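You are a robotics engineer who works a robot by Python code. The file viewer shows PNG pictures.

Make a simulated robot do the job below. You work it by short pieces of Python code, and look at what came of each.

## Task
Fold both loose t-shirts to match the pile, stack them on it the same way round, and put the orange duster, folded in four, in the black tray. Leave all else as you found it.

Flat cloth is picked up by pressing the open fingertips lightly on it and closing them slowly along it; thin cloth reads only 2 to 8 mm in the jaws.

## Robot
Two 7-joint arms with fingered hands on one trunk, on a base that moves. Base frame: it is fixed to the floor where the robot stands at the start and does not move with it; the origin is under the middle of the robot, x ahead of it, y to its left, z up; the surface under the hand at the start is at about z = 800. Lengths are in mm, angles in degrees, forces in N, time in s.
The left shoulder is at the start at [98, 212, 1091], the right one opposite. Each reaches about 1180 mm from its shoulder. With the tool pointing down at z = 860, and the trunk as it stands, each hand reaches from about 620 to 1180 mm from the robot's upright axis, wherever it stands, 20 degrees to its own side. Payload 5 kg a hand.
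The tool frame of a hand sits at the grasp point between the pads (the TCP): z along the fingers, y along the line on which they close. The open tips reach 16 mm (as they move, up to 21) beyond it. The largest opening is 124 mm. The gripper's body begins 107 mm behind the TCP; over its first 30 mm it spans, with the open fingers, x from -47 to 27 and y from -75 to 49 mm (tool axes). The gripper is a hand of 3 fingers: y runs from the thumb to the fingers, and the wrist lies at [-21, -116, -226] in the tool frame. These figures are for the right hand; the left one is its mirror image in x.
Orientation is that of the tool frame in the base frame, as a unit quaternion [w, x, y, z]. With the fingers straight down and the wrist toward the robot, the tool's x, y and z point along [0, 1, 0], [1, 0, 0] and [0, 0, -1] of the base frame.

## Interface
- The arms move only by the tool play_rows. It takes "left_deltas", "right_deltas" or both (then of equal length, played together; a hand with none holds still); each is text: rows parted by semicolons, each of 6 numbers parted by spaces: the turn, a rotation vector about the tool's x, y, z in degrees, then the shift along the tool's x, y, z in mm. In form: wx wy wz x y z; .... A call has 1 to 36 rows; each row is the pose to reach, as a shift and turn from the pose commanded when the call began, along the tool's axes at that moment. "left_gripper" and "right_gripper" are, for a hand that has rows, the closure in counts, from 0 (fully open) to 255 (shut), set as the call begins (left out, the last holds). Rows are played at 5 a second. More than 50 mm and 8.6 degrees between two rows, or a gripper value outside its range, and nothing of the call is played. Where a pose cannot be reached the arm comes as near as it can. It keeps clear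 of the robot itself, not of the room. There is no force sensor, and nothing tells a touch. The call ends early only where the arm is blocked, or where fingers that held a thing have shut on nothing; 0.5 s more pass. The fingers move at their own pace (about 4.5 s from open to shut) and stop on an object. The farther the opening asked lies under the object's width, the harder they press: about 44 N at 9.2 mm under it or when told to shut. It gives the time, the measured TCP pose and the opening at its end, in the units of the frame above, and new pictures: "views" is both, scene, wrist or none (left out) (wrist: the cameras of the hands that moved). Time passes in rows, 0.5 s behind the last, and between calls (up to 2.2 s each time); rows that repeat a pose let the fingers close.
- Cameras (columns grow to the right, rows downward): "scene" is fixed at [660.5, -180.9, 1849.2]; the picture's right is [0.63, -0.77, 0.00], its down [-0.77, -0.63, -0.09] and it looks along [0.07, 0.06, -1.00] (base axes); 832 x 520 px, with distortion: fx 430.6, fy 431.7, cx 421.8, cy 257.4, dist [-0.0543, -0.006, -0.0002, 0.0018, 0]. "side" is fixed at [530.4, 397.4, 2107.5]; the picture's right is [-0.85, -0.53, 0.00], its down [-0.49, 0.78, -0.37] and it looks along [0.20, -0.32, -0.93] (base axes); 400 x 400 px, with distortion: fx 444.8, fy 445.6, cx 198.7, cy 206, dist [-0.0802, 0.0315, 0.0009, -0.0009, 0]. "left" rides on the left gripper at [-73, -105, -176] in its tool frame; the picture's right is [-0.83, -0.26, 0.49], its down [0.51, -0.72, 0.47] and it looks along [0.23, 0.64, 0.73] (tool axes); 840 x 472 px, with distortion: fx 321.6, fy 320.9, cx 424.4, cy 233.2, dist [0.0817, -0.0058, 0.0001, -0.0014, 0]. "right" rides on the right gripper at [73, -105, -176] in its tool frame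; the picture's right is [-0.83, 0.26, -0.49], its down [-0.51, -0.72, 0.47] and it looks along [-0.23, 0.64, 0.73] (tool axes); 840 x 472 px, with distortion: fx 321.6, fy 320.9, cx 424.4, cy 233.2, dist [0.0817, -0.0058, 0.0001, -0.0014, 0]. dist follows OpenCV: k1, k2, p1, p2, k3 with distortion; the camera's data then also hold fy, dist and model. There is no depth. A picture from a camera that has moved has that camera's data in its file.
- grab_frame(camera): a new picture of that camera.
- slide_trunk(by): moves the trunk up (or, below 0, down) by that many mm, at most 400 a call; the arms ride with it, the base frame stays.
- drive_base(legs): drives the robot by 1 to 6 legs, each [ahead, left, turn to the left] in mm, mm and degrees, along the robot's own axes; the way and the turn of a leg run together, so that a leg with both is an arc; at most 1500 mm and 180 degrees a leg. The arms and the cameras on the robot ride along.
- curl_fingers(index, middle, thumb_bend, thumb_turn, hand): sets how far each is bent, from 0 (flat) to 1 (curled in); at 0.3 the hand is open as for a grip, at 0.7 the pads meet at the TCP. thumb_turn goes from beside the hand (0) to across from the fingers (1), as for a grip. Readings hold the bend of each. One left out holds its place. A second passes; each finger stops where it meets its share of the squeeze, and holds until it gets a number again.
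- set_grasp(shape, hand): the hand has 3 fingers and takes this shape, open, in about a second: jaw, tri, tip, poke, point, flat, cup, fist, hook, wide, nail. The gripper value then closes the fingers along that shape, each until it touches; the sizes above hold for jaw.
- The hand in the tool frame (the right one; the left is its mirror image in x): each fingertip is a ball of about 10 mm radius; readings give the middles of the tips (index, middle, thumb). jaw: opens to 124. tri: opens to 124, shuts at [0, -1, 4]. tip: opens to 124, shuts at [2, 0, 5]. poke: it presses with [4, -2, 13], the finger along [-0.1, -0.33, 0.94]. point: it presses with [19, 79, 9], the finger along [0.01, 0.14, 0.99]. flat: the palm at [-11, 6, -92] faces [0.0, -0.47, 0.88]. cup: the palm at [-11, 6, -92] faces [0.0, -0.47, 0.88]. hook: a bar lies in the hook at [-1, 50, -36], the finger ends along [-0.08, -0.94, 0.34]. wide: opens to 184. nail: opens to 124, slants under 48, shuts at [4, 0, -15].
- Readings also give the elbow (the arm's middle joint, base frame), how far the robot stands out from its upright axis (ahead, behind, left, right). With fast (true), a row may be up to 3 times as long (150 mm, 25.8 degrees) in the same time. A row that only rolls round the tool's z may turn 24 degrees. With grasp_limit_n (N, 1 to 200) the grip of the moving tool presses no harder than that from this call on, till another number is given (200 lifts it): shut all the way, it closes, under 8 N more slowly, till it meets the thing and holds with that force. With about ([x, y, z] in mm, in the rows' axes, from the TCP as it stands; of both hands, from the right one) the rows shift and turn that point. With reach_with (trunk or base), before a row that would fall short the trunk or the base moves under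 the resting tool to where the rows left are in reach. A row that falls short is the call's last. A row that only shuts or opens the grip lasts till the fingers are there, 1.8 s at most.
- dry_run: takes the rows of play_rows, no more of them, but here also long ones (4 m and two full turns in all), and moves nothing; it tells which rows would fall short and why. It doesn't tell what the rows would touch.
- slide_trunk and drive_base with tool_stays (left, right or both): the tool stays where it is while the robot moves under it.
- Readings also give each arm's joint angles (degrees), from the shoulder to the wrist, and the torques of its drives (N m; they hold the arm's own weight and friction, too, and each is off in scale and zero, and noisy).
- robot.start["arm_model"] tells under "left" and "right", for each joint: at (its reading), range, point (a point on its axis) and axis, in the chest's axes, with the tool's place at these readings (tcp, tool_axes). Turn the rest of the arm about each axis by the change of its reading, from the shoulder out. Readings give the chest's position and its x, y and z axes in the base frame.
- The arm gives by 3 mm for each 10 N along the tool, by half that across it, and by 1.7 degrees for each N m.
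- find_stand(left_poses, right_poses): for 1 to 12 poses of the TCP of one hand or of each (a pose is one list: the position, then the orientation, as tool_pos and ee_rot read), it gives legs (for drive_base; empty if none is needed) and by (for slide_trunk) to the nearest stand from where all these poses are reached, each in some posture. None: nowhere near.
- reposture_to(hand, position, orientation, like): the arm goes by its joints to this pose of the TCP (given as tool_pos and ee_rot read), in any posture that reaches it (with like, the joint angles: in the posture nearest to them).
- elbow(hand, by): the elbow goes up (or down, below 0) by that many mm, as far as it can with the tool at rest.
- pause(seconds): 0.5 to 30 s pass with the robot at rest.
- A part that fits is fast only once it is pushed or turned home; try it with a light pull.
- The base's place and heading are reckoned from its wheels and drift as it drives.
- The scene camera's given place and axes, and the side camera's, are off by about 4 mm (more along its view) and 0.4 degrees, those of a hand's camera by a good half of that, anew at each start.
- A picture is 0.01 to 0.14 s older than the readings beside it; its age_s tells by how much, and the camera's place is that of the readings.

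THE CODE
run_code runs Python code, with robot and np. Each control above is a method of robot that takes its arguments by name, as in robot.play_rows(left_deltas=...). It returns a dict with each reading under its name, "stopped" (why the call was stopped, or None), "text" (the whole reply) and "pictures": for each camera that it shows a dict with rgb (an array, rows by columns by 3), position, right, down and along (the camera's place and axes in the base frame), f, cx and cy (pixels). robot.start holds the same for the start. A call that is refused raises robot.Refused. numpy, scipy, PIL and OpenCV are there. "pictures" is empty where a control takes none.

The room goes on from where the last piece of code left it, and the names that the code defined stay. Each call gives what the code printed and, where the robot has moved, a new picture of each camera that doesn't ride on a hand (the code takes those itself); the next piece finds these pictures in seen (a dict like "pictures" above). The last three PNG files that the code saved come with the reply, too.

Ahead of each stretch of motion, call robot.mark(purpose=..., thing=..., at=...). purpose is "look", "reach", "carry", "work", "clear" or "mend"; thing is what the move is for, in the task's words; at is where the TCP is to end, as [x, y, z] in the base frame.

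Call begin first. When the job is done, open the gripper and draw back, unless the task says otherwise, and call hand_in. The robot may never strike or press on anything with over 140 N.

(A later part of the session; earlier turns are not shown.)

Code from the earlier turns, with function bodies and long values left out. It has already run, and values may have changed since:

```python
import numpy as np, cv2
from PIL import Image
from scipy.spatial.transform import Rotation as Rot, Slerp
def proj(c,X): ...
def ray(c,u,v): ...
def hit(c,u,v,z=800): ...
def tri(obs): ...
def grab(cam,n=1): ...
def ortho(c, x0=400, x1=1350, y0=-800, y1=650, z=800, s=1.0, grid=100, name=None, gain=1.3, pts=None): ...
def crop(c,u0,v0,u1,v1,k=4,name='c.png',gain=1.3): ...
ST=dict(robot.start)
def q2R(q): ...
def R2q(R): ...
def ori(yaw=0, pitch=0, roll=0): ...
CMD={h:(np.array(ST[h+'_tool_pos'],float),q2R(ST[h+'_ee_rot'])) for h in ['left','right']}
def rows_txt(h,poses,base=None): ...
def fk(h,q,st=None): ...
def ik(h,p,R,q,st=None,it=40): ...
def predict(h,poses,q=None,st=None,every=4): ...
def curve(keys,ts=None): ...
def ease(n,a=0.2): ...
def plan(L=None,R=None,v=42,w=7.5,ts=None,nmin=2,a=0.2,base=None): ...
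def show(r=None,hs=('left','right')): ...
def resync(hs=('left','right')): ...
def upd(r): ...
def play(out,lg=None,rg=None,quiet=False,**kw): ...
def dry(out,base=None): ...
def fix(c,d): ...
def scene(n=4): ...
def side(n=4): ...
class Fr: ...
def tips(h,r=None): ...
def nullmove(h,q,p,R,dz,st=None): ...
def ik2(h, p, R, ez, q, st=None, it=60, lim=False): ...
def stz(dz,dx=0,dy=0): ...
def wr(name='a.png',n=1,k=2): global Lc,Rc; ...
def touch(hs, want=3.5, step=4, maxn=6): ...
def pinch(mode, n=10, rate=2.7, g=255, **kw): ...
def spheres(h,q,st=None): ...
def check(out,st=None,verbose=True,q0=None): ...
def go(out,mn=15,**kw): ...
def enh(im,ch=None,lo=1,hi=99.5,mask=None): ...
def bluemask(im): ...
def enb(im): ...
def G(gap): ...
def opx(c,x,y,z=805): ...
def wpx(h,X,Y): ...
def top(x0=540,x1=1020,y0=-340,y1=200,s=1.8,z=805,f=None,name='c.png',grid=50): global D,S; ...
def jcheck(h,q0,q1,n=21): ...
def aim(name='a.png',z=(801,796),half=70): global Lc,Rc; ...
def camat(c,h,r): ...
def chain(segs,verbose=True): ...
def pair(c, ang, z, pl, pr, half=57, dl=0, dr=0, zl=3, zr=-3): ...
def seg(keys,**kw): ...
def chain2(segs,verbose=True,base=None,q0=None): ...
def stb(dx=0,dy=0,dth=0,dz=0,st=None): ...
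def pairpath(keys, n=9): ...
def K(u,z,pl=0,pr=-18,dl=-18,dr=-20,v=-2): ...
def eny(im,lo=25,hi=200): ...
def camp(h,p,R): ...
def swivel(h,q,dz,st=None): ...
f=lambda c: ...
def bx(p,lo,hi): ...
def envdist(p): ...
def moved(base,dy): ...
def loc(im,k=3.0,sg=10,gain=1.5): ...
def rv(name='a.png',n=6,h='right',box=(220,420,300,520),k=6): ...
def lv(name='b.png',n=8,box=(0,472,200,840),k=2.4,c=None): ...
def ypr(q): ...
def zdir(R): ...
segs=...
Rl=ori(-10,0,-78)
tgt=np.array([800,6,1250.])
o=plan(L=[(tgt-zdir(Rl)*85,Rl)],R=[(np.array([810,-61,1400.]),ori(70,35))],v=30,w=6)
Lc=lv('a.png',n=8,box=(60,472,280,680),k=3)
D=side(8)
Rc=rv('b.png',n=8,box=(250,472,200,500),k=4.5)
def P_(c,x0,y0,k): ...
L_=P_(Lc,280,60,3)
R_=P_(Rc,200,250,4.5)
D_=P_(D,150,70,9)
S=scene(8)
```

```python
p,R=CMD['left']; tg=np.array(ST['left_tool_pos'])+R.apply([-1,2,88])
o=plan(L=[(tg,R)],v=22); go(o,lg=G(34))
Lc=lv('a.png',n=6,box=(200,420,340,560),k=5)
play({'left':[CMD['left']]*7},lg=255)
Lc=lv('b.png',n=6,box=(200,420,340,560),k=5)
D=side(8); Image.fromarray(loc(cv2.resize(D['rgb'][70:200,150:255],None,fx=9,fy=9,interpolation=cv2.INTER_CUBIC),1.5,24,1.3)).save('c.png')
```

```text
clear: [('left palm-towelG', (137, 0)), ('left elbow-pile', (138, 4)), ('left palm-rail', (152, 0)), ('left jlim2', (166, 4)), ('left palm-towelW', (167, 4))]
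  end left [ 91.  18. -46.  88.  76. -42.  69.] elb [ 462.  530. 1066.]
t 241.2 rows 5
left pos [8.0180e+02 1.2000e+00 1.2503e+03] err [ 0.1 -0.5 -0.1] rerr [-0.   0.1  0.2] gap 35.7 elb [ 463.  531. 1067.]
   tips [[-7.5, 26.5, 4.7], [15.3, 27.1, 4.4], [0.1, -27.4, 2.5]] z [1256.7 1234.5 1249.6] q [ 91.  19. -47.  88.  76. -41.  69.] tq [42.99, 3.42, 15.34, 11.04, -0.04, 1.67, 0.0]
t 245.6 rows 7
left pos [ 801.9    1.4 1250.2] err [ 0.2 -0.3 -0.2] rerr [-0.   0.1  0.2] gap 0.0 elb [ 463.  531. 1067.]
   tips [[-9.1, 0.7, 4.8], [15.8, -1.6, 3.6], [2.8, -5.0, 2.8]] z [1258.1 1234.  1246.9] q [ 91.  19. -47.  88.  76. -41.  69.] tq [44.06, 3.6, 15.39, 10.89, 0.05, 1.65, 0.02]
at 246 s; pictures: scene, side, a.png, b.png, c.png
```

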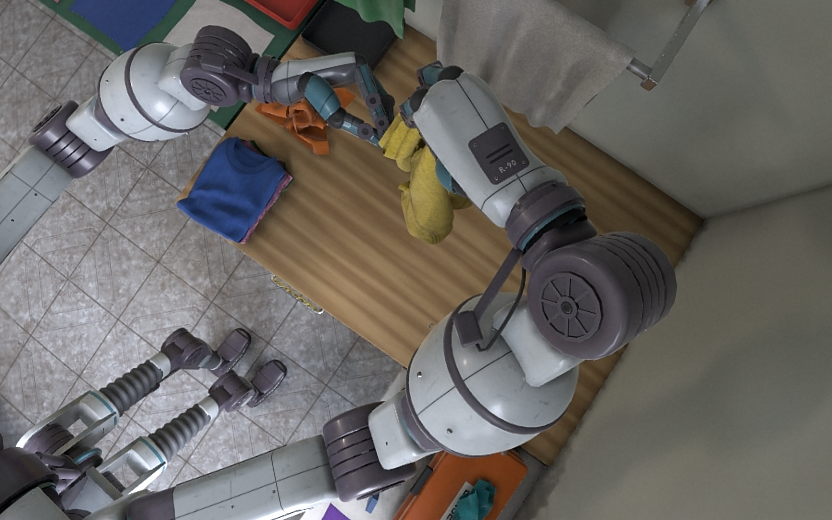

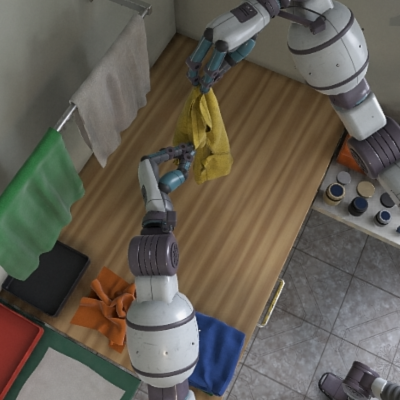

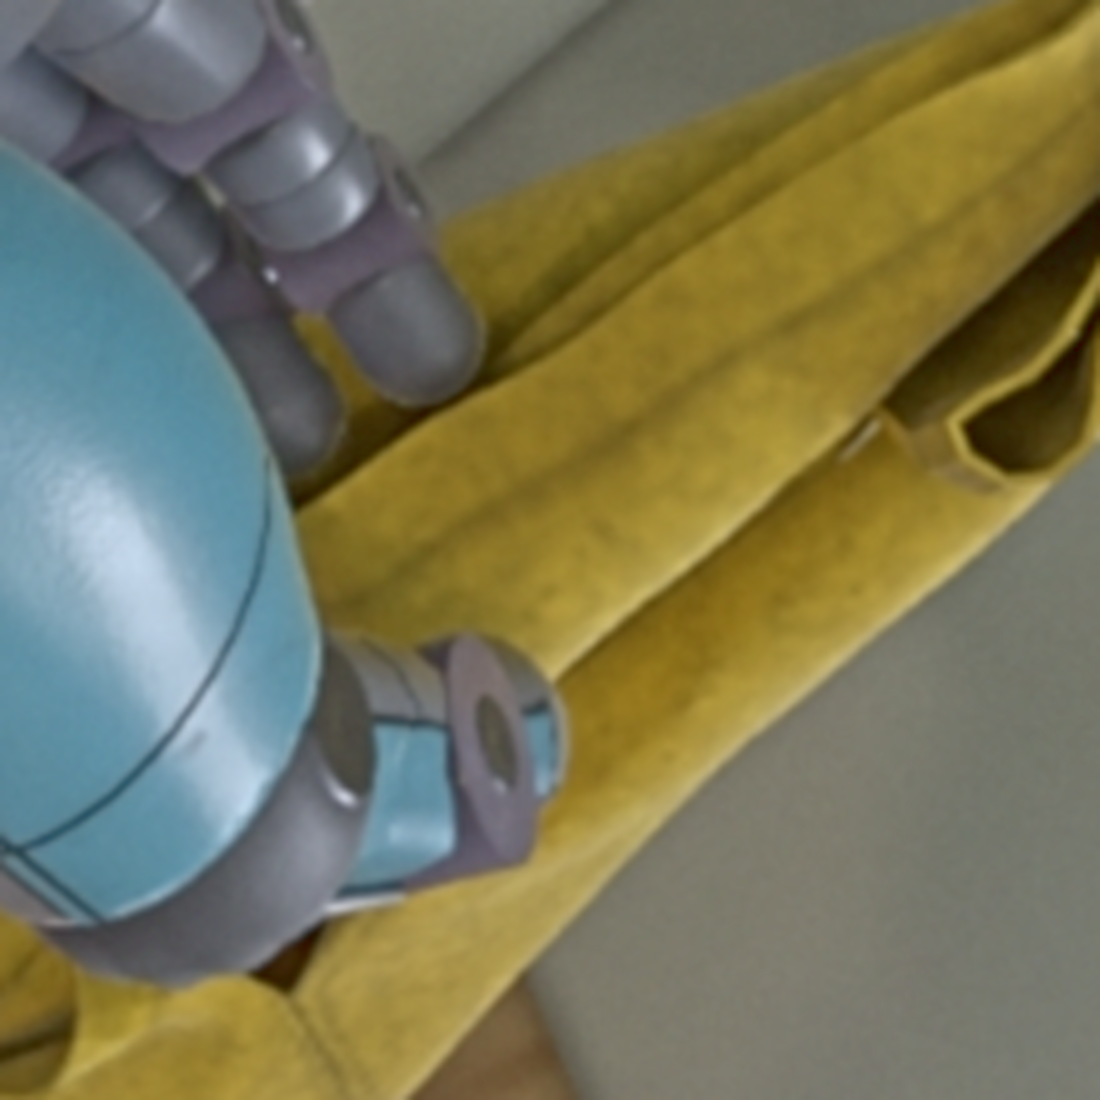

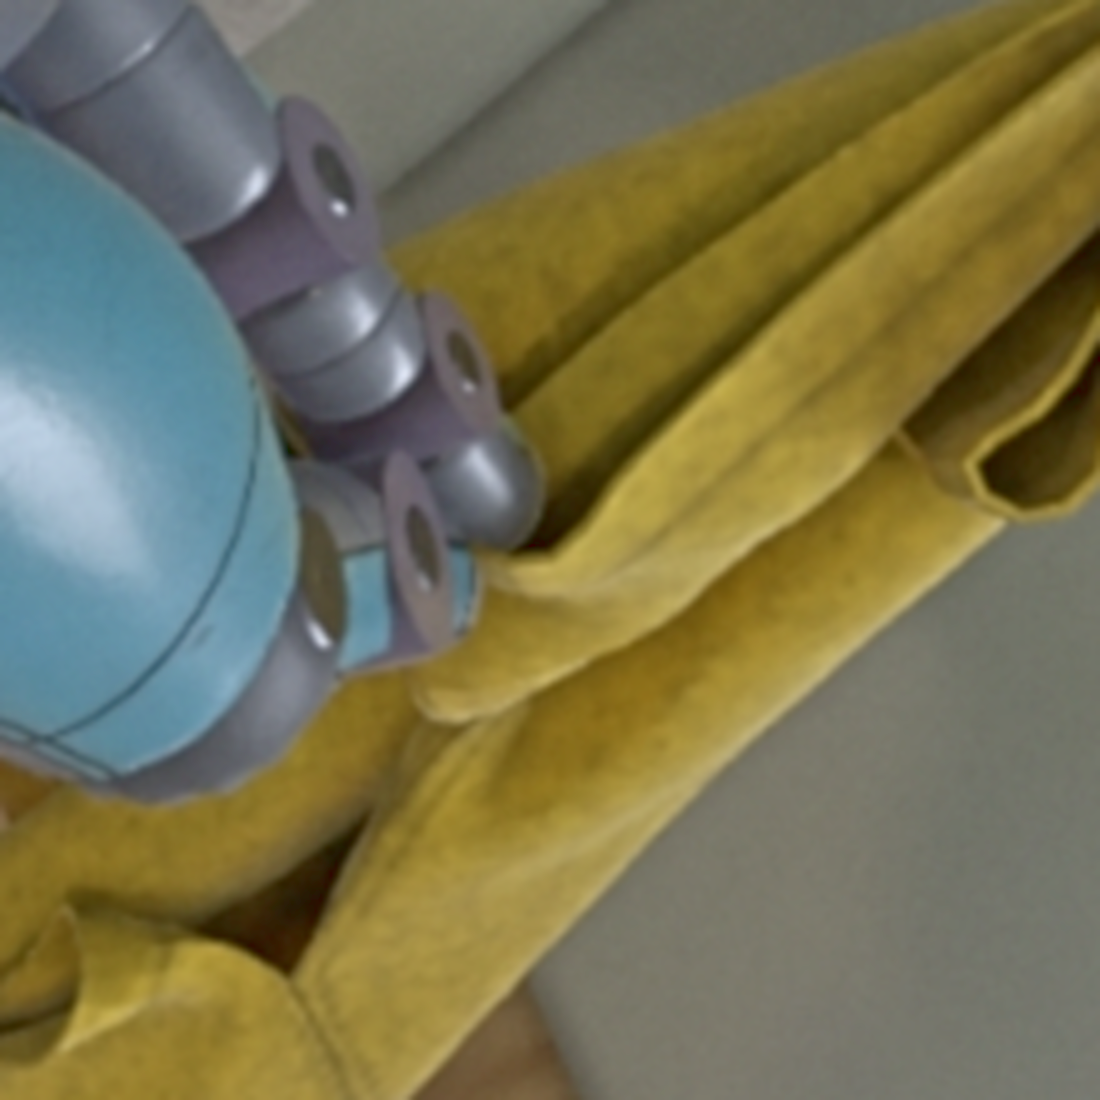

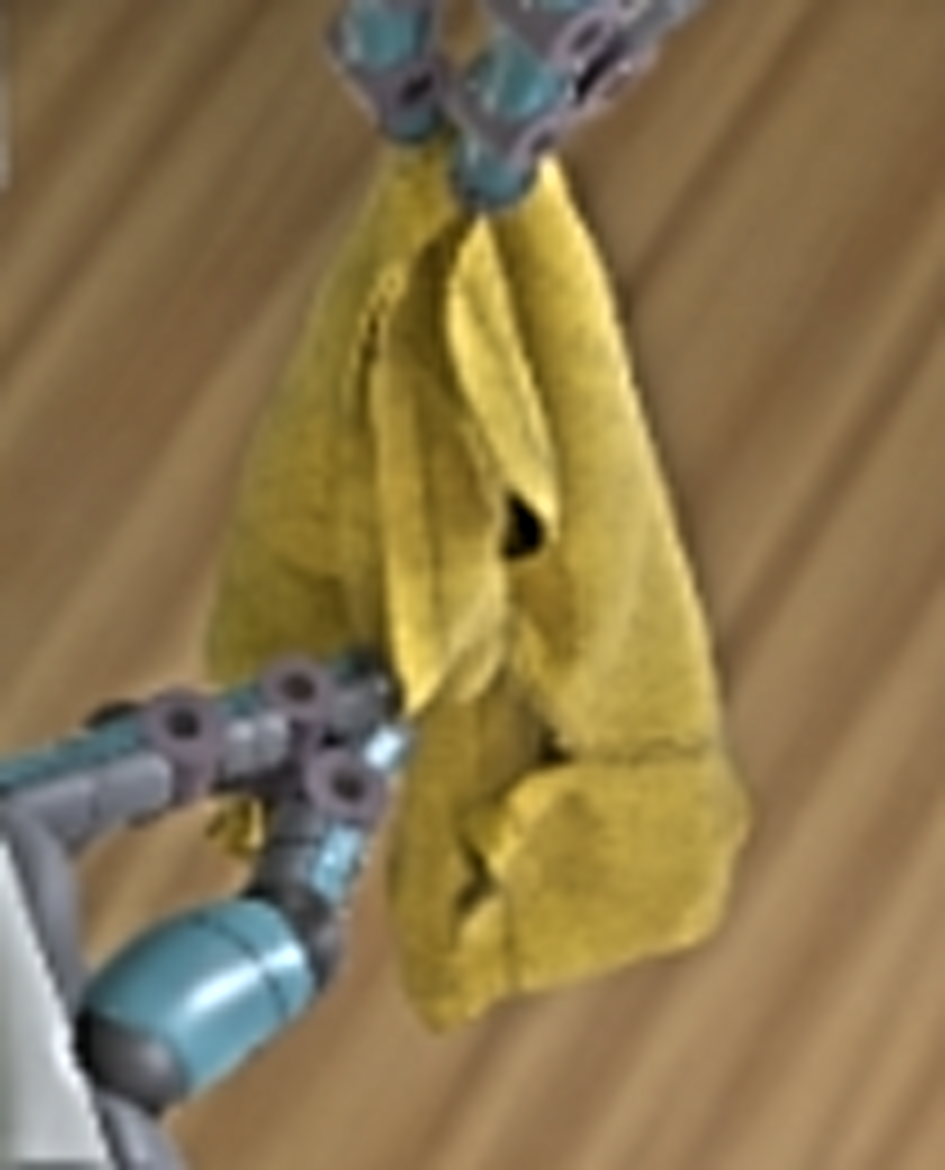

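```python
robot.mark(purpose='work',thing='yellow t-shirt',at=[810,95,1400])
o=plan(L=[(np.array([806,55,1300.]),ori(-10,8,-58)),(np.array([810,95,1400.]),ori(-10,25,-20))],R=[(np.array([810,-62,1385.]),ori(55,32)),(np.array([810,-58,1345.]),ori(35,28))],v=26,w=6); go(o)
Lc=lv('a.png',n=6,box=(150,472,300,760),k=3); Rc=rv('b.png',n=6,box=(150,472,90,550),k=3)
```

```text
clear: [('right jlim6', (99, 0)), ('right elbow-rrail', (145, 12)), ('left elbow-pile', (148, 0)), ('left palm-towelG', (148, 2)), ('left palm-rail', (162, 1))]
  end left [122.  24. -60.  91.  55. -70.  59.] elb [ 483.  566. 1302.]
  end right [ 98.  41. -24.  93.  72. -77.  -1.] elb [ 396. -322. 1151.]
t 248.9 rows 13
left pos [ 810.2   94.4 1399.9] err [ 0.2 -0.6 -0.1] rerr [-0.1 -0.   0.2] gap 0.0 elb [ 483.  566. 1302.]
   tips [[-9.2, 2.0, 4.6], [15.8, -1.6, 3.6], [3.4, -4.4, 2.7]] z [1399.7 1391.3 1394.7] q [122.  24. -60.  91.  55. -70.  58.] tq [43.13, 3.67, 17.39, 2.35, -1.39, 1.26, 0.13]
right pos [ 809.7  -58.5 1345.5] err [-0.3 -0.5  0.5] rerr [-0.1 -0.2 -0.2] gap 0.0 elb [ 395. -323. 1151.]
   tips [[8.7, 1.8, 4.3], [-15.8, 2.8, 4.9], [-1.6, -8.9, 3.7]] z [1342.5 1342.6 1338.1] q [ 97.  41. -24.  93.  72. -76.  -1.] tq [41.75, 5.62, 10.43, 1.89, 0.12, 1.55, 0.06]
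at 252 s; pictures: scene, side, a.png, b.png
```

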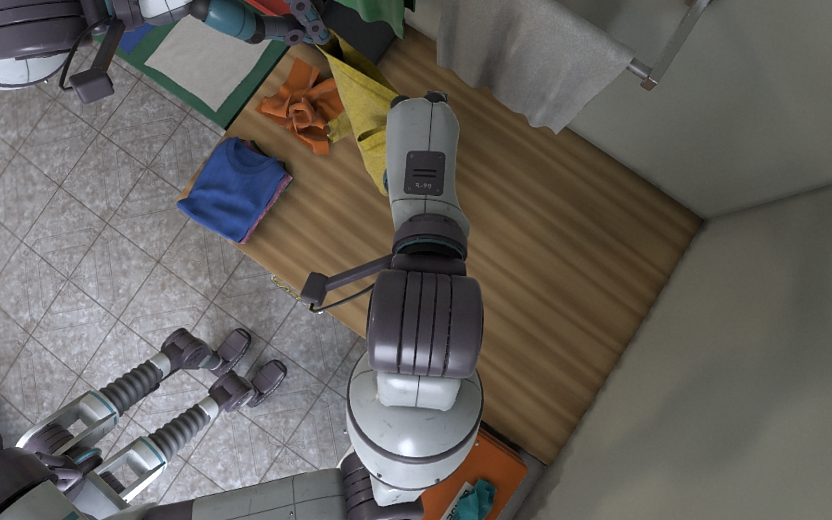

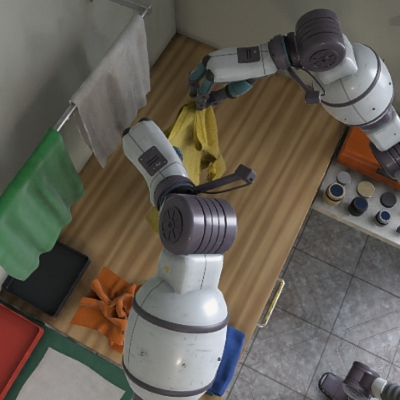

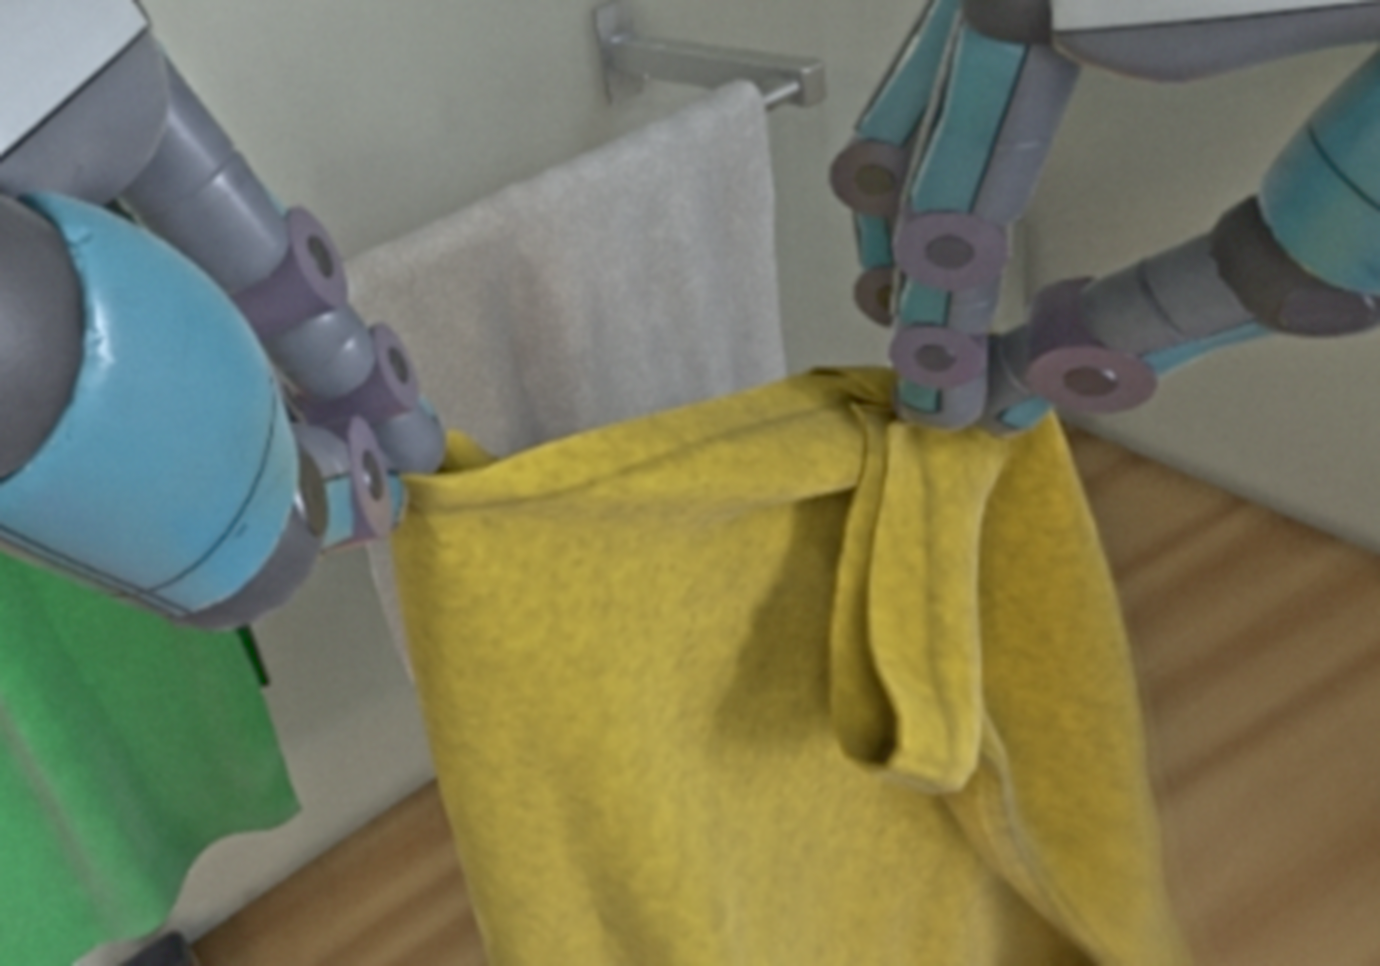

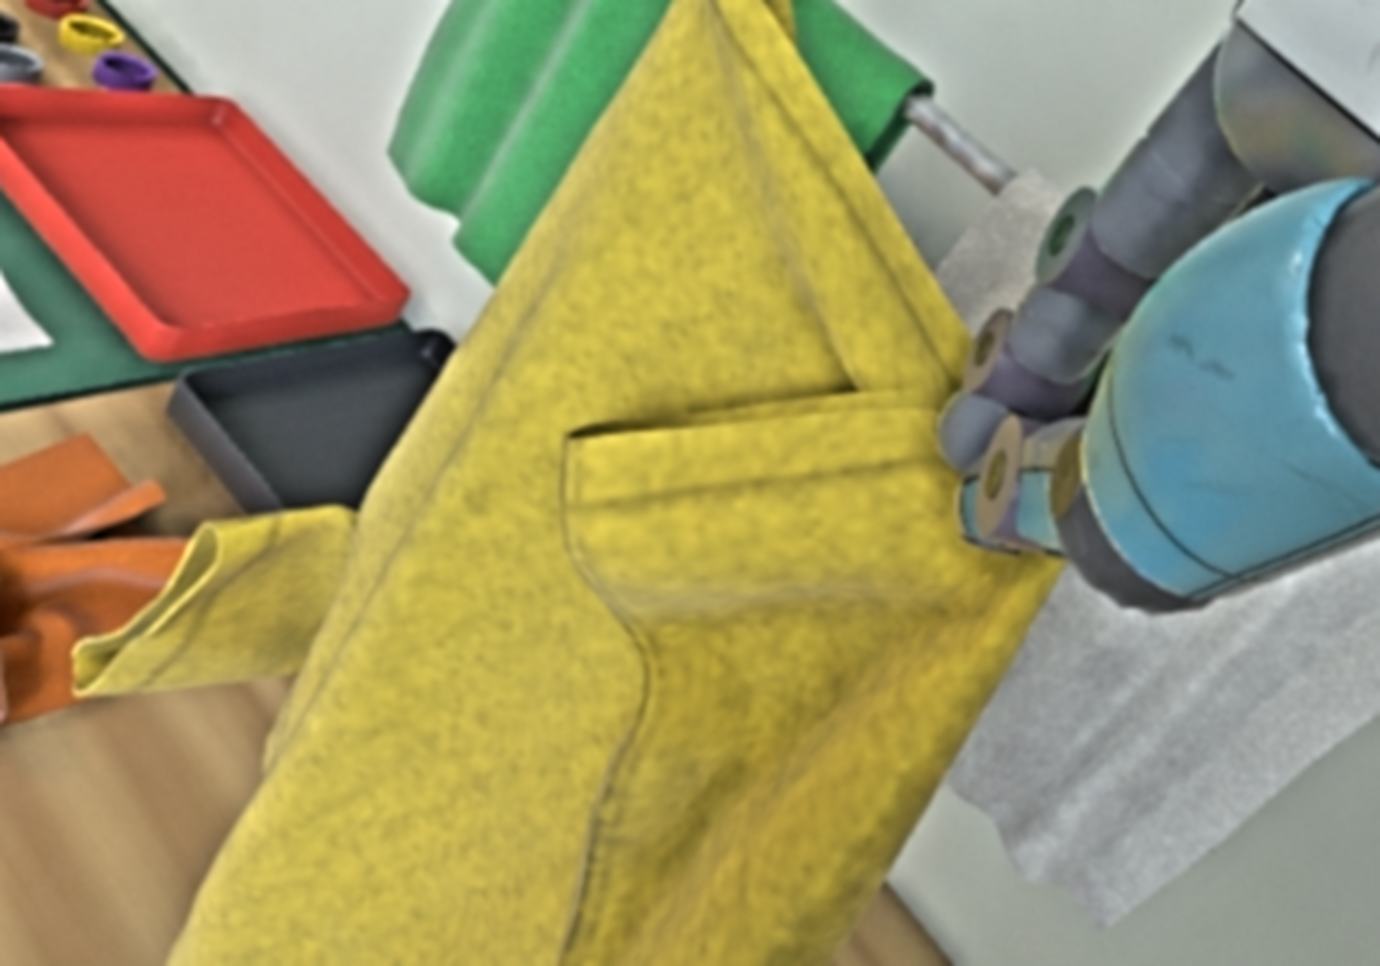

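```python
segs=[dict(L=[(np.array([810,60,1410.]),ori(-10,25,-20))],R=[(np.array([810,-50,1300.]),ori(20,15,40))],v=24,w=6),
      dict(R=[(np.array([805,-130,1250.]),ori(15,5,55)),(np.array([800,-140,1120.]),ori(10,0,70))]),
      dict(R=[(np.array([810,0,1100.]),ori(10,0,70))])]
for dz in (0,120):
    q=swivel('right',ST['right_joint angles'],dz); print('dz',dz)
    chain2(segs,q0={'left':ST['left_joint angles'],'right':q})
```

```text
dz 0
clear: [('right jlim6', (133, 7)), ('right elbow-rrail', (146, 0)), ('right palm-rail', (167, 7)), ('Lpalm-Rpalm', (167, 0)), ('right palm-towelW', (171, 7))]
  end left [123.  20. -61.  89.  54. -71.  60.] elb [ 491.  536. 1314.]
  end right [ 93.  37. -19.  81.  87. -82.  16.] elb [ 404. -299. 1118.]
clear: [('right elbow-shelf', (66, 7)), ('right elbow-toolbox', (91, 7)), ('right elbow-teal', (109, 7)), ('right fore-rrail', (114, 4)), ('right jlim6', (118, 2))]
  end right [ 71.  39.  -7.  74. 101. -78.  21.] elb [ 323. -316. 1000.]
clear: [('right elbow-shelf', (31, 3)), ('right elbow-toolbox', (87, 1)), ('right fore-shelf', (98, 3)), ('right elbow-teal', (112, 0)), ('right upper-shelf', (119, 3))]
  end right [ 69.  32. -13.  83.  94. -69.  29.] elb [ 336. -268.  965.]
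dz 120
clear: [('right elbow-rrail', (70, 0)), ('right elbow-red', (116, 0)), ('right fore-rrail', (126, 6)), ('right palm-rail', (167, 7)), ('Lpalm-Rpalm', (167, 0))]
  end left [123.  20. -61.  89.  54. -71.  60.] elb [ 491.  536. 1314.]
  end right [112.  54. -59.  81. 114. -59.  12.] elb [ 343. -387. 1235.]
clear: [('right elbow-rrail', (61, 4)), ('right fore-rrail', (71, 5)), ('right elbow-red', (83, 7)), ('right jlim5', (101, 7)), ('right elbow-teal', (138, 7))]
  end right [ 89.  59. -54.  74. 139. -56.   8.] elb [ 285. -414. 1134.]
clear: [('right elbow-rrail', (78, 0)), ('right elbow-red', (90, 0)), ('right fore-rrail', (101, 0)), ('right jlim5', (106, 0)), ('right elbow-teal', (135, 1))]
  end right [ 90.  53. -59.  83. 132. -43.  16.] elb [ 319. -386. 1119.]
at 252 s; pictures: none, as the robot has not moved
```

```python
robot.mark(purpose='reach',thing='other hem corner of the yellow t-shirt',at=[810,0,1100])
r=robot.elbow(hand='right',by=70); upd(r); print(r['stopped'],r['right_elbow'])
go(plan(**segs[0]),quiet=True)
p,R=CMD['right']
o=plan(**segs[1],v=28,w=6); o['right']=[(p,R)]*3+o['right']; go(o,rg=G(45))
r=robot.pause(seconds=1.5); upd(r)
Rc=rv('b.png',n=1,box=(0,472,90,600),k=2.6); D=side(1)
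Lc=lv('a.png',n=1,box=(150,472,300,760),k=3)
```

```text
None [351.9, -379.9, 1221.1]
clear: [('right elbow-rrail', (85, 0)), ('right fore-rrail', (144, 7)), ('right elbow-red', (145, 0)), ('right palm-rail', (167, 7)), ('Lpalm-Rpalm', (167, 0))]
  end left [124.  20. -61.  89.  54. -71.  60.] elb [ 491.  536. 1313.]
  end right [102.  49. -42.  81. 103. -67.  15.] elb [ 365. -364. 1184.]
clear: [('right fore-rrail', (83, 10)), ('right elbow-rrail', (89, 6)), ('right elbow-red', (100, 13)), ('right elbow-teal', (108, 13)), ('right elbow-toolbox', (116, 13))]
  end right [ 79.  53. -34.  74. 124. -63.  14.] elb [ 292. -390. 1080.]
t 259.6 rows 14
right pos [ 800.1 -140.7 1120.3] err [ 0.1 -0.7  0.3] rerr [-0.1  0.1 -0.1] gap 47.2 elb [ 292. -389. 1077.]
   tips [[9.1, 32.1, 5.6], [-14.4, 31.7, 3.6], [0.5, -34.7, 3.6]] z [1127.  1105.6 1119.5] q [ 78.  53. -33.  74. 124. -63.  14.] tq [38.54, 16.52, 12.92, 5.32, 1.72, 0.77, -0.2]
at 261 s; pictures: scene, side, b.png, a.png
```

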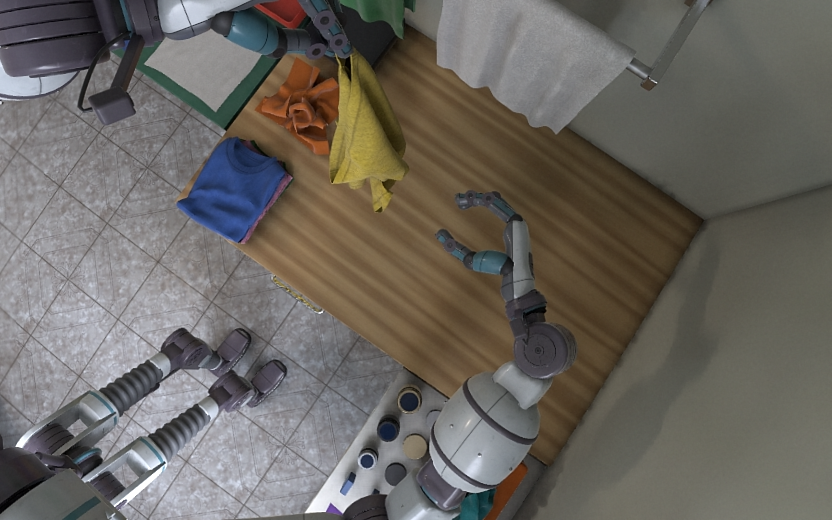

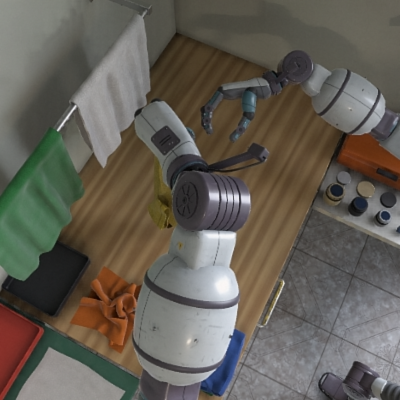

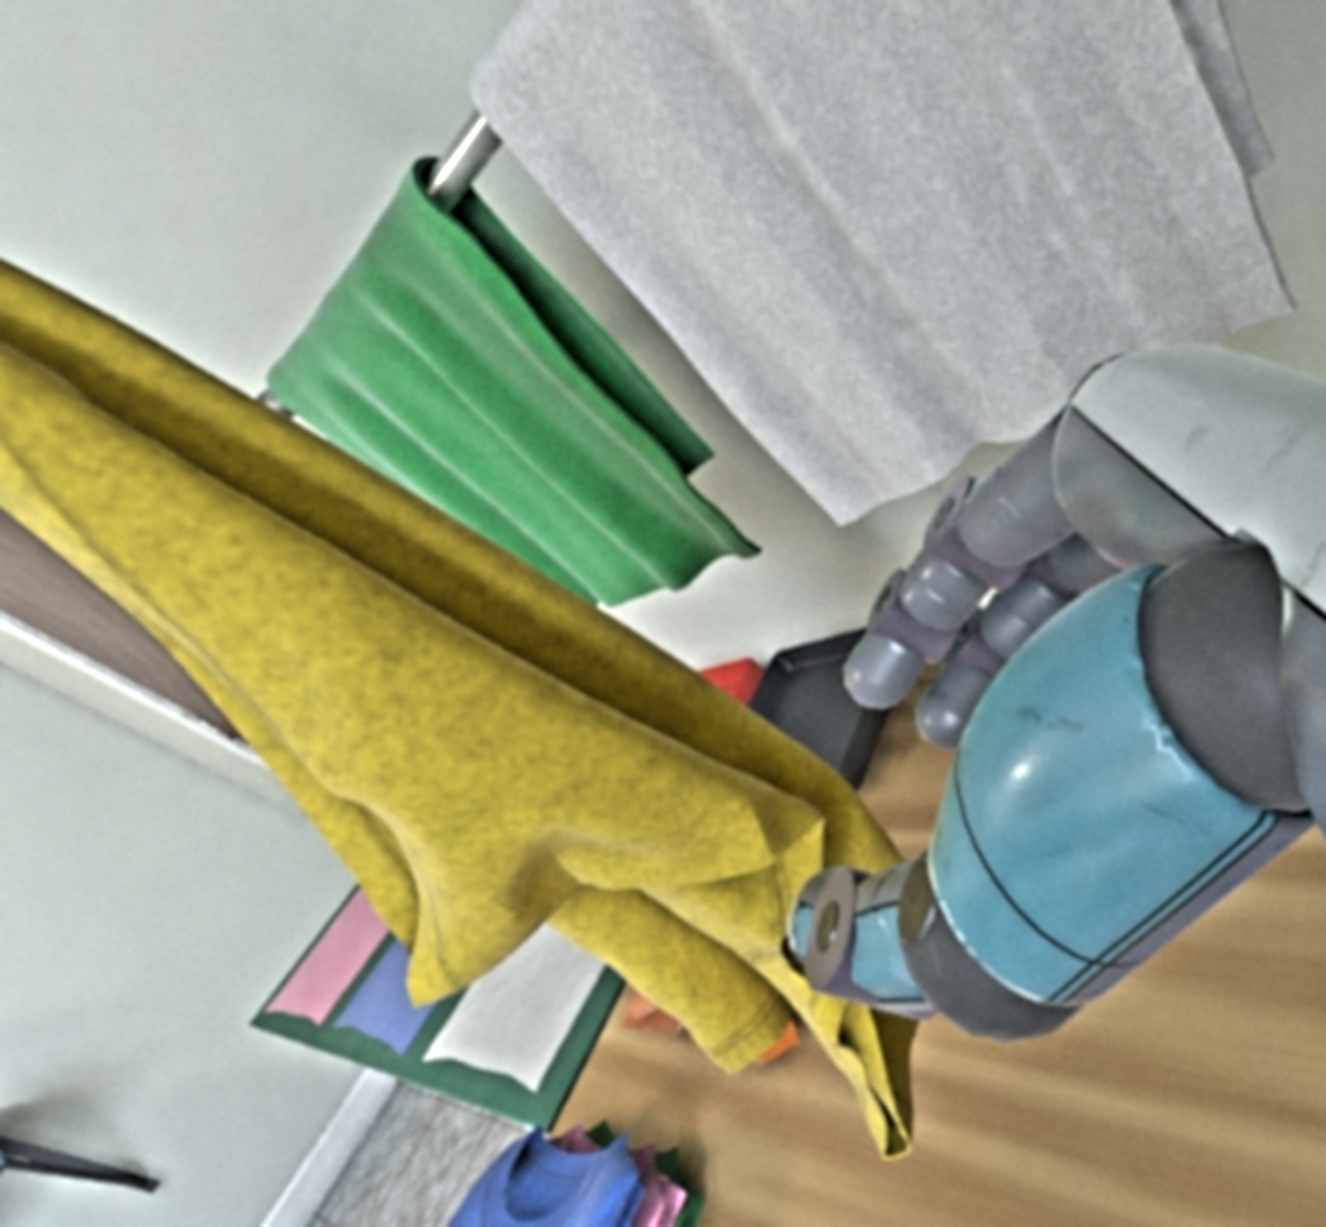

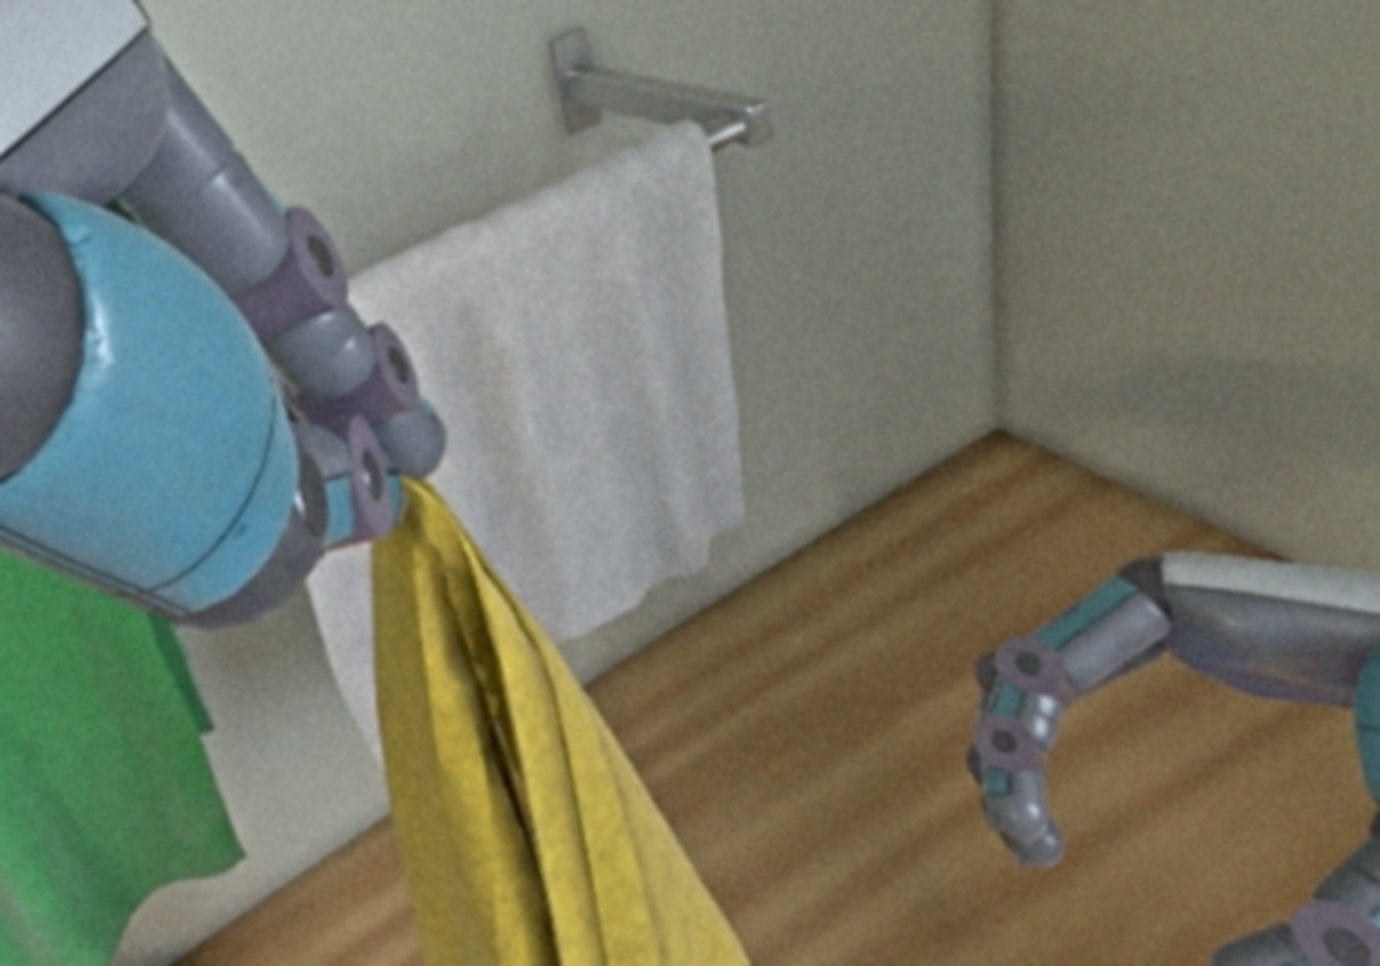

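```python
S=scene(8); Rc=rv('b.png',n=8,box=(250,472,170,470),k=4.5)
Image.fromarray(loc(cv2.resize(S['rgb'][90:225,310:425],None,fx=8,fy=8,interpolation=cv2.INTER_CUBIC),1.5,24,1.3)).save('a.png')
```

```text
at 261 s; pictures: b.png, a.png
```

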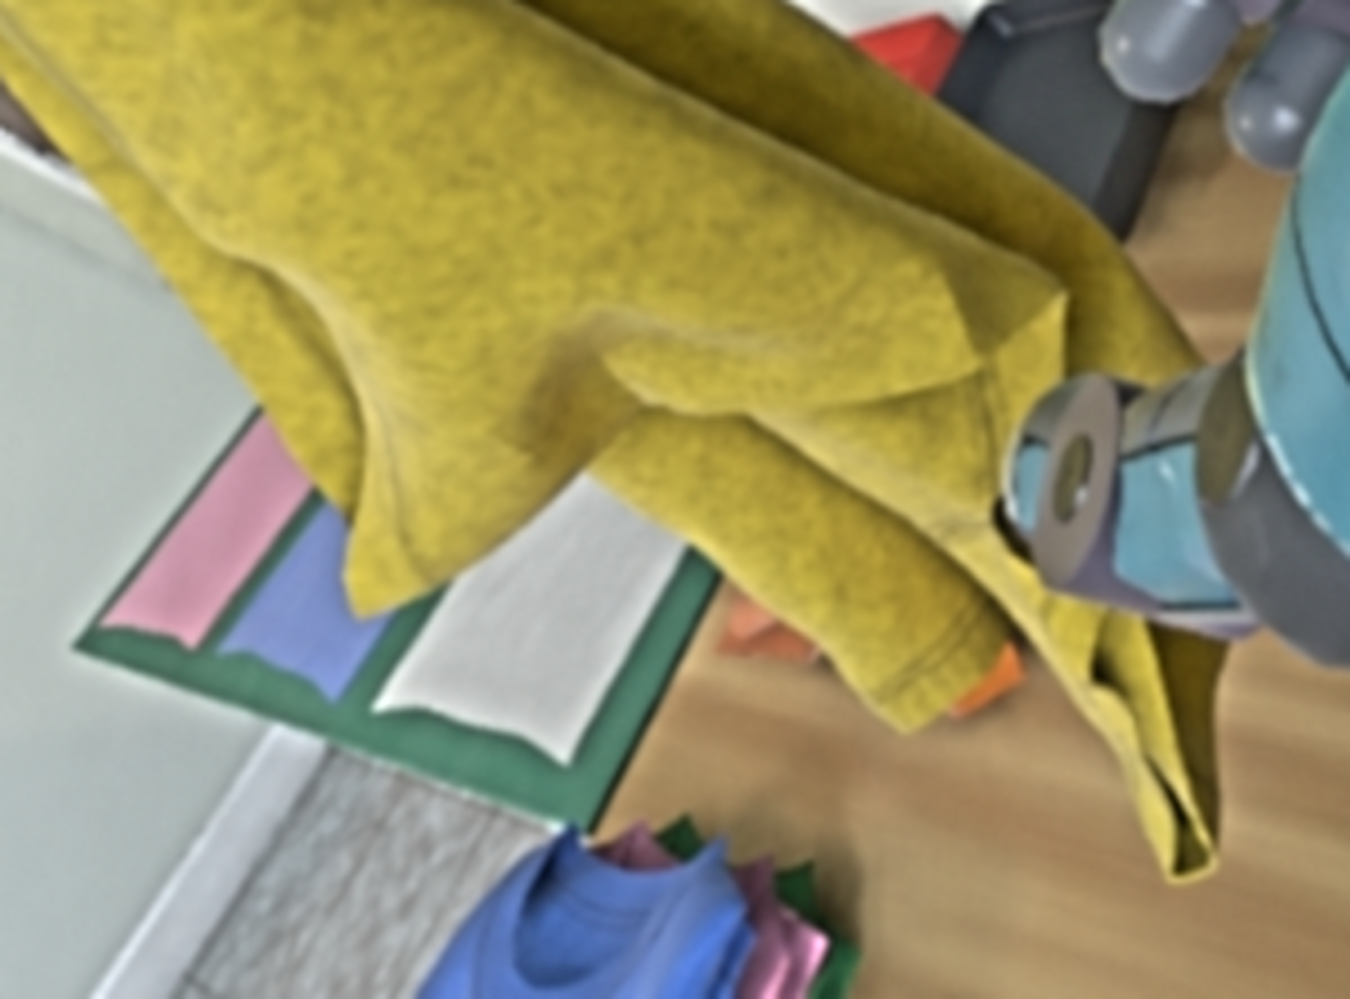

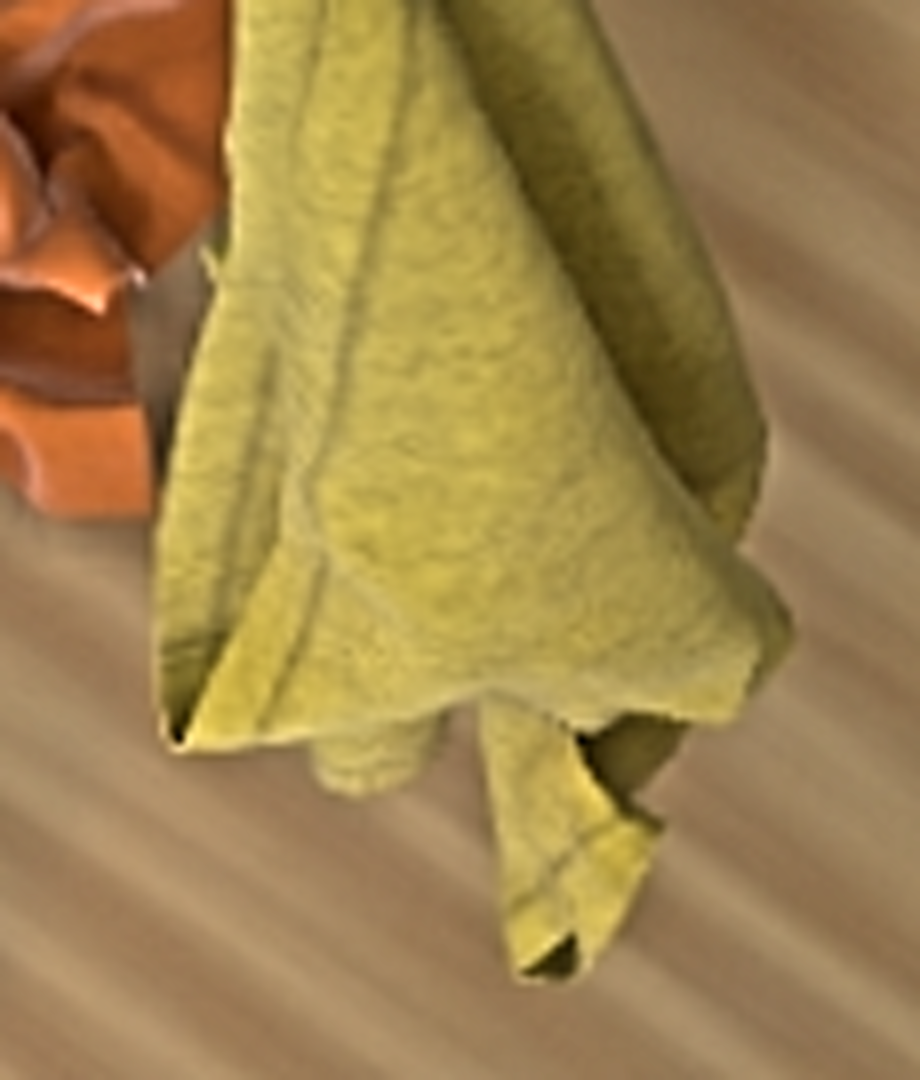

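```python
R_=P_(Rc,170,250,4.5);S_=P_(S,310,90,8)
Pts={}
for nm,obs in dict(c1=[R_(360,615),S_(178,750)],st=[R_(420,585),S_(262,735)],seam=[R_(590,470),S_(470,700)],hem=[R_(352,400),S_(285,540)],far=[R_(270,425),S_(158,560)],sl=[R_(1178,880),S_(525,978)]).items():
    X,e=tri(obs); Pts[nm]=X; print(nm,X.round(),np.round(e,1),np.linalg.norm(X-CMD['left'][0]).round())
```

```text
c1 [ 714.   61. 1110.] [0.2 0.2] 315.0
st [ 725.   49. 1107.] [2.6 2.6] 314.0
seam [ 758.   20. 1103.] [5.4 5.4] 314.0
hem [ 753.   63. 1139.] [6.8 6.8] 277.0
far [ 738.   80. 1144.] [1.3 1.3] 276.0
sl [741.  14. 896.] [0.1 0.1] 521.0
at 261 s; pictures: none, as the robot has not moved
```

```python
pl,RL=CMD['left']
def rotabout(X,a): return pl+Rot.from_euler('z',a,degrees=True).apply(X-pl)
for al in (60,80,95):
    c=rotabout(Pts['c1'],al); Rr=ori(-128+al,22,75); print(al,c.round(),zdir(Rr).round(2),Rr.apply([0,1,0]).round(2))
    tg=c-Rr.apply([-16,0,-12])
    chain2([dict(L=[(pl,ori(-10+al,25,-20))],R=[(tg-zdir(Rr)*80,Rr)],v=30,w=6),dict(R=[(tg,Rr)])])
```

```text
60 [ 761.  -23. 1110.] [ 0.93  0.27 -0.24] [ 0.35 -0.86  0.37]
clear: [('right elbow-shelf', (-54, 16)), ('right elbow-red', (1, 6)), ('left jlim6', (6, 16)), ('right elbow-toolbox', (14, 11)), ('right fore-shelf', (33, 16))]
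  end left [ 137.    1.  -79.   74.   38. -114.  103.] elb [ 482.  379. 1417.]
  end right [ 48.  35. -25. 134. -27. -74. 115.] elb [ 208. -284.  883.]
clear: [('right elbow-shelf', (-56, 0)), ('right fore-shelf', (34, 0)), ('right upper-shelf', (58, 0)), ('right jlim4', (62, 0)), ('right elbow-toolbox', (65, 0))]
  end right [ 53.  30. -28. 123. -29. -69. 117.] elb [ 251. -247.  881.]
80 [ 792.  -35. 1110.] [ 0.78  0.57 -0.24] [ 0.62 -0.69  0.37]
clear: [('right elbow-shelf', (-34, 16)), ('left jlim6', (0, 12)), ('right elbow-red', (3, 8)), ('right elbow-toolbox', (11, 15)), ('right elbow-teal', (40, 11))]
  end left [ 150.   -9. -103.   56.   63. -115.  117.] elb [ 430.  292. 1492.]
  end right [ 43.  41. -11. 126.   1. -45. 105.] elb [ 171. -331.  904.]
clear: [('right elbow-shelf', (-49, 1)), ('right fore-shelf', (29, 1)), ('right elbow-toolbox', (30, 0)), ('right upper-shelf', (60, 1)), ('right jlim4', (88, 0))]
  end right [ 50.  34. -17. 118.  -4. -44. 103.] elb [ 227. -277.  887.]
95 [ 817.  -36. 1110.] [ 0.61  0.76 -0.24] [ 0.78 -0.5   0.37]
clear: [('left jlim6', (0, 12)), ('right elbow-red', (9, 12)), ('right elbow-toolbox', (15, 19)), ('right elbow-shelf', (19, 19)), ('right elbow-teal', (43, 19))]
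  end left [ 154.  -22. -126.   36.   85. -115.  118.] elb [ 392.  194. 1487.]
  end right [ 48.  49. -13. 115.  30. -26.  90.] elb [ 181. -379.  961.]
clear: [('right elbow-shelf', (-11, 1)), ('right elbow-toolbox', (31, 0)), ('right elbow-teal', (59, 0)), ('right fore-shelf', (59, 1)), ('right upper-shelf', (88, 1))]
  end right [ 54.  40. -19. 109.  24. -28.  87.] elb [ 237. -319.  927.]
at 261 s; pictures: none, as the robot has not moved
```

```python
import itertools,io,contextlib
for al,(lp,lr) in itertools.product((60,80,100),((25,-50),(40,-40),(45,-65),(10,-65))):
    o=plan(L=[(pl+[0,0,30],ori(-10+al,lp,lr))],v=30,w=6); m=check(o,verbose=False); q=check.q['left']
    print(al,lp,lr,m,q.round(),fk('left',q)[2][3].round())
for al,dy,pt,rl in itertools.product((80,100),(0,15),(0,15),(45,60)):
    c=rotabout(Pts['c1'],al)+[0,0,30]; Rr=ori(-128+al+dy,pt,rl); tg=c-Rr.apply([-12,0,-12])
    chain2([dict(R=[(tg-zdir(Rr)*80,Rr)],v=30,w=6),dict(R=[(tg,Rr)])],verbose=False); q=chain2.q['right']
    print(al,dy,pt,rl,chain2.ms,q.round(),fk('right',q)[2][3].round())
```

```text
60 25 -50 52 [ 124.   10.  -67.   93.   18. -102.  113.] [ 506.  456. 1322.]
60 40 -40 36 [ 129.    8.  -74.   91.   13. -106.  104.] [ 501.  435. 1353.]
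60 45 -65 117 [114.  15. -66. 103.  -7. -86. 108.] [ 506.  498. 1239.]
60 10 -65 76 [117.  12. -58.  98.  16. -96. 126.] [ 510.  473. 1262.]
80 25 -50 0 [ 136.    3.  -81.   82.   26. -115.  127.] [ 487.  395. 1404.]
80 40 -40 0 [ 145.   -1.  -97.   76.   34. -115.  122.] [ 457.  357. 1468.]
80 45 -65 34 [ 122.    7.  -75.   94.  -10. -106.  112.] [ 511.  430. 1295.]
80 10 -65 9 [ 122.    5.  -65.   89.   10. -113.  134.] [ 511.  409. 1302.]
100 25 -50 0 [ 154.   -9. -110.   64.   59. -115.  146.] [ 416.  292. 1514.]
100 40 -40 0 [ 156.  -18. -123.   55.   65. -115.  130.] [ 392.  229. 1513.]
100 45 -65 0 [ 113.   -7.  -63.   79.  -37. -115.   96.] [ 507.  317. 1227.]
100 10 -65 0 [ 148.   -2. -100.   75.   48. -115.  164.] [ 446.  349. 1485.]
80 0 0 45 [24, 79] [ 94.  52. -56. 113.  36. -79. 116.] [ 334. -380. 1140.]
80 0 0 60 [7, 75] [ 82.  54. -48. 117.  26. -68. 125.] [ 299. -391. 1092.]
80 0 15 45 [17, 92] [ 88.  51. -54. 117.  19. -80. 111.] [ 332. -371. 1107.]
80 0 15 60 [5, 82] [ 74.  51. -42. 119.  10. -66. 117.] [ 291. -374. 1046.]
80 15 0 45 [33, 61] [ 93.  56. -54. 111.  48. -65. 100.] [ 310. -400. 1145.]
80 15 0 60 [11, 46] [ 83.  58. -48. 113.  42. -51. 109.] [ 275. -413. 1111.]
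80 15 15 45 [20, 74] [ 86.  55. -50. 116.  30. -63. 100.] [ 299. -398. 1111.]
80 15 15 60 [6, 46] [ 73.  55. -40. 116.  25. -48. 105.] [ 263. -401. 1063.]
100 0 0 45 [47, 70] [ 95.  54. -55. 104.  53. -60.  91.] [ 325. -390. 1148.]
100 0 0 60 [32, 66] [ 86.  56. -50. 106.  50. -45.  99.] [ 294. -403. 1116.]
100 0 15 45 [37, 79] [ 87.  54. -51. 109.  35. -56.  92.] [ 310. -390. 1113.]
100 0 15 60 [21, 61] [ 76.  54. -42. 109.  34. -41.  97.] [ 280. -394. 1070.]
100 15 0 45 [59, 72] [ 95.  54. -54.  98.  71. -54.  68.] [ 323. -391. 1148.]
100 15 0 60 [56, 70] [ 88.  56. -50.  98.  79. -40.  68.] [ 297. -403. 1123.]
100 15 15 45 [50, 69] [ 87.  56. -50. 104.  57. -44.  69.] [ 299. -401. 1120.]
100 15 15 60 [35, 58] [ 81.  57. -47. 101.  68. -29.  65.] [ 278. -407. 1099.]
at 261 s; pictures: none, as the robot has not moved
```

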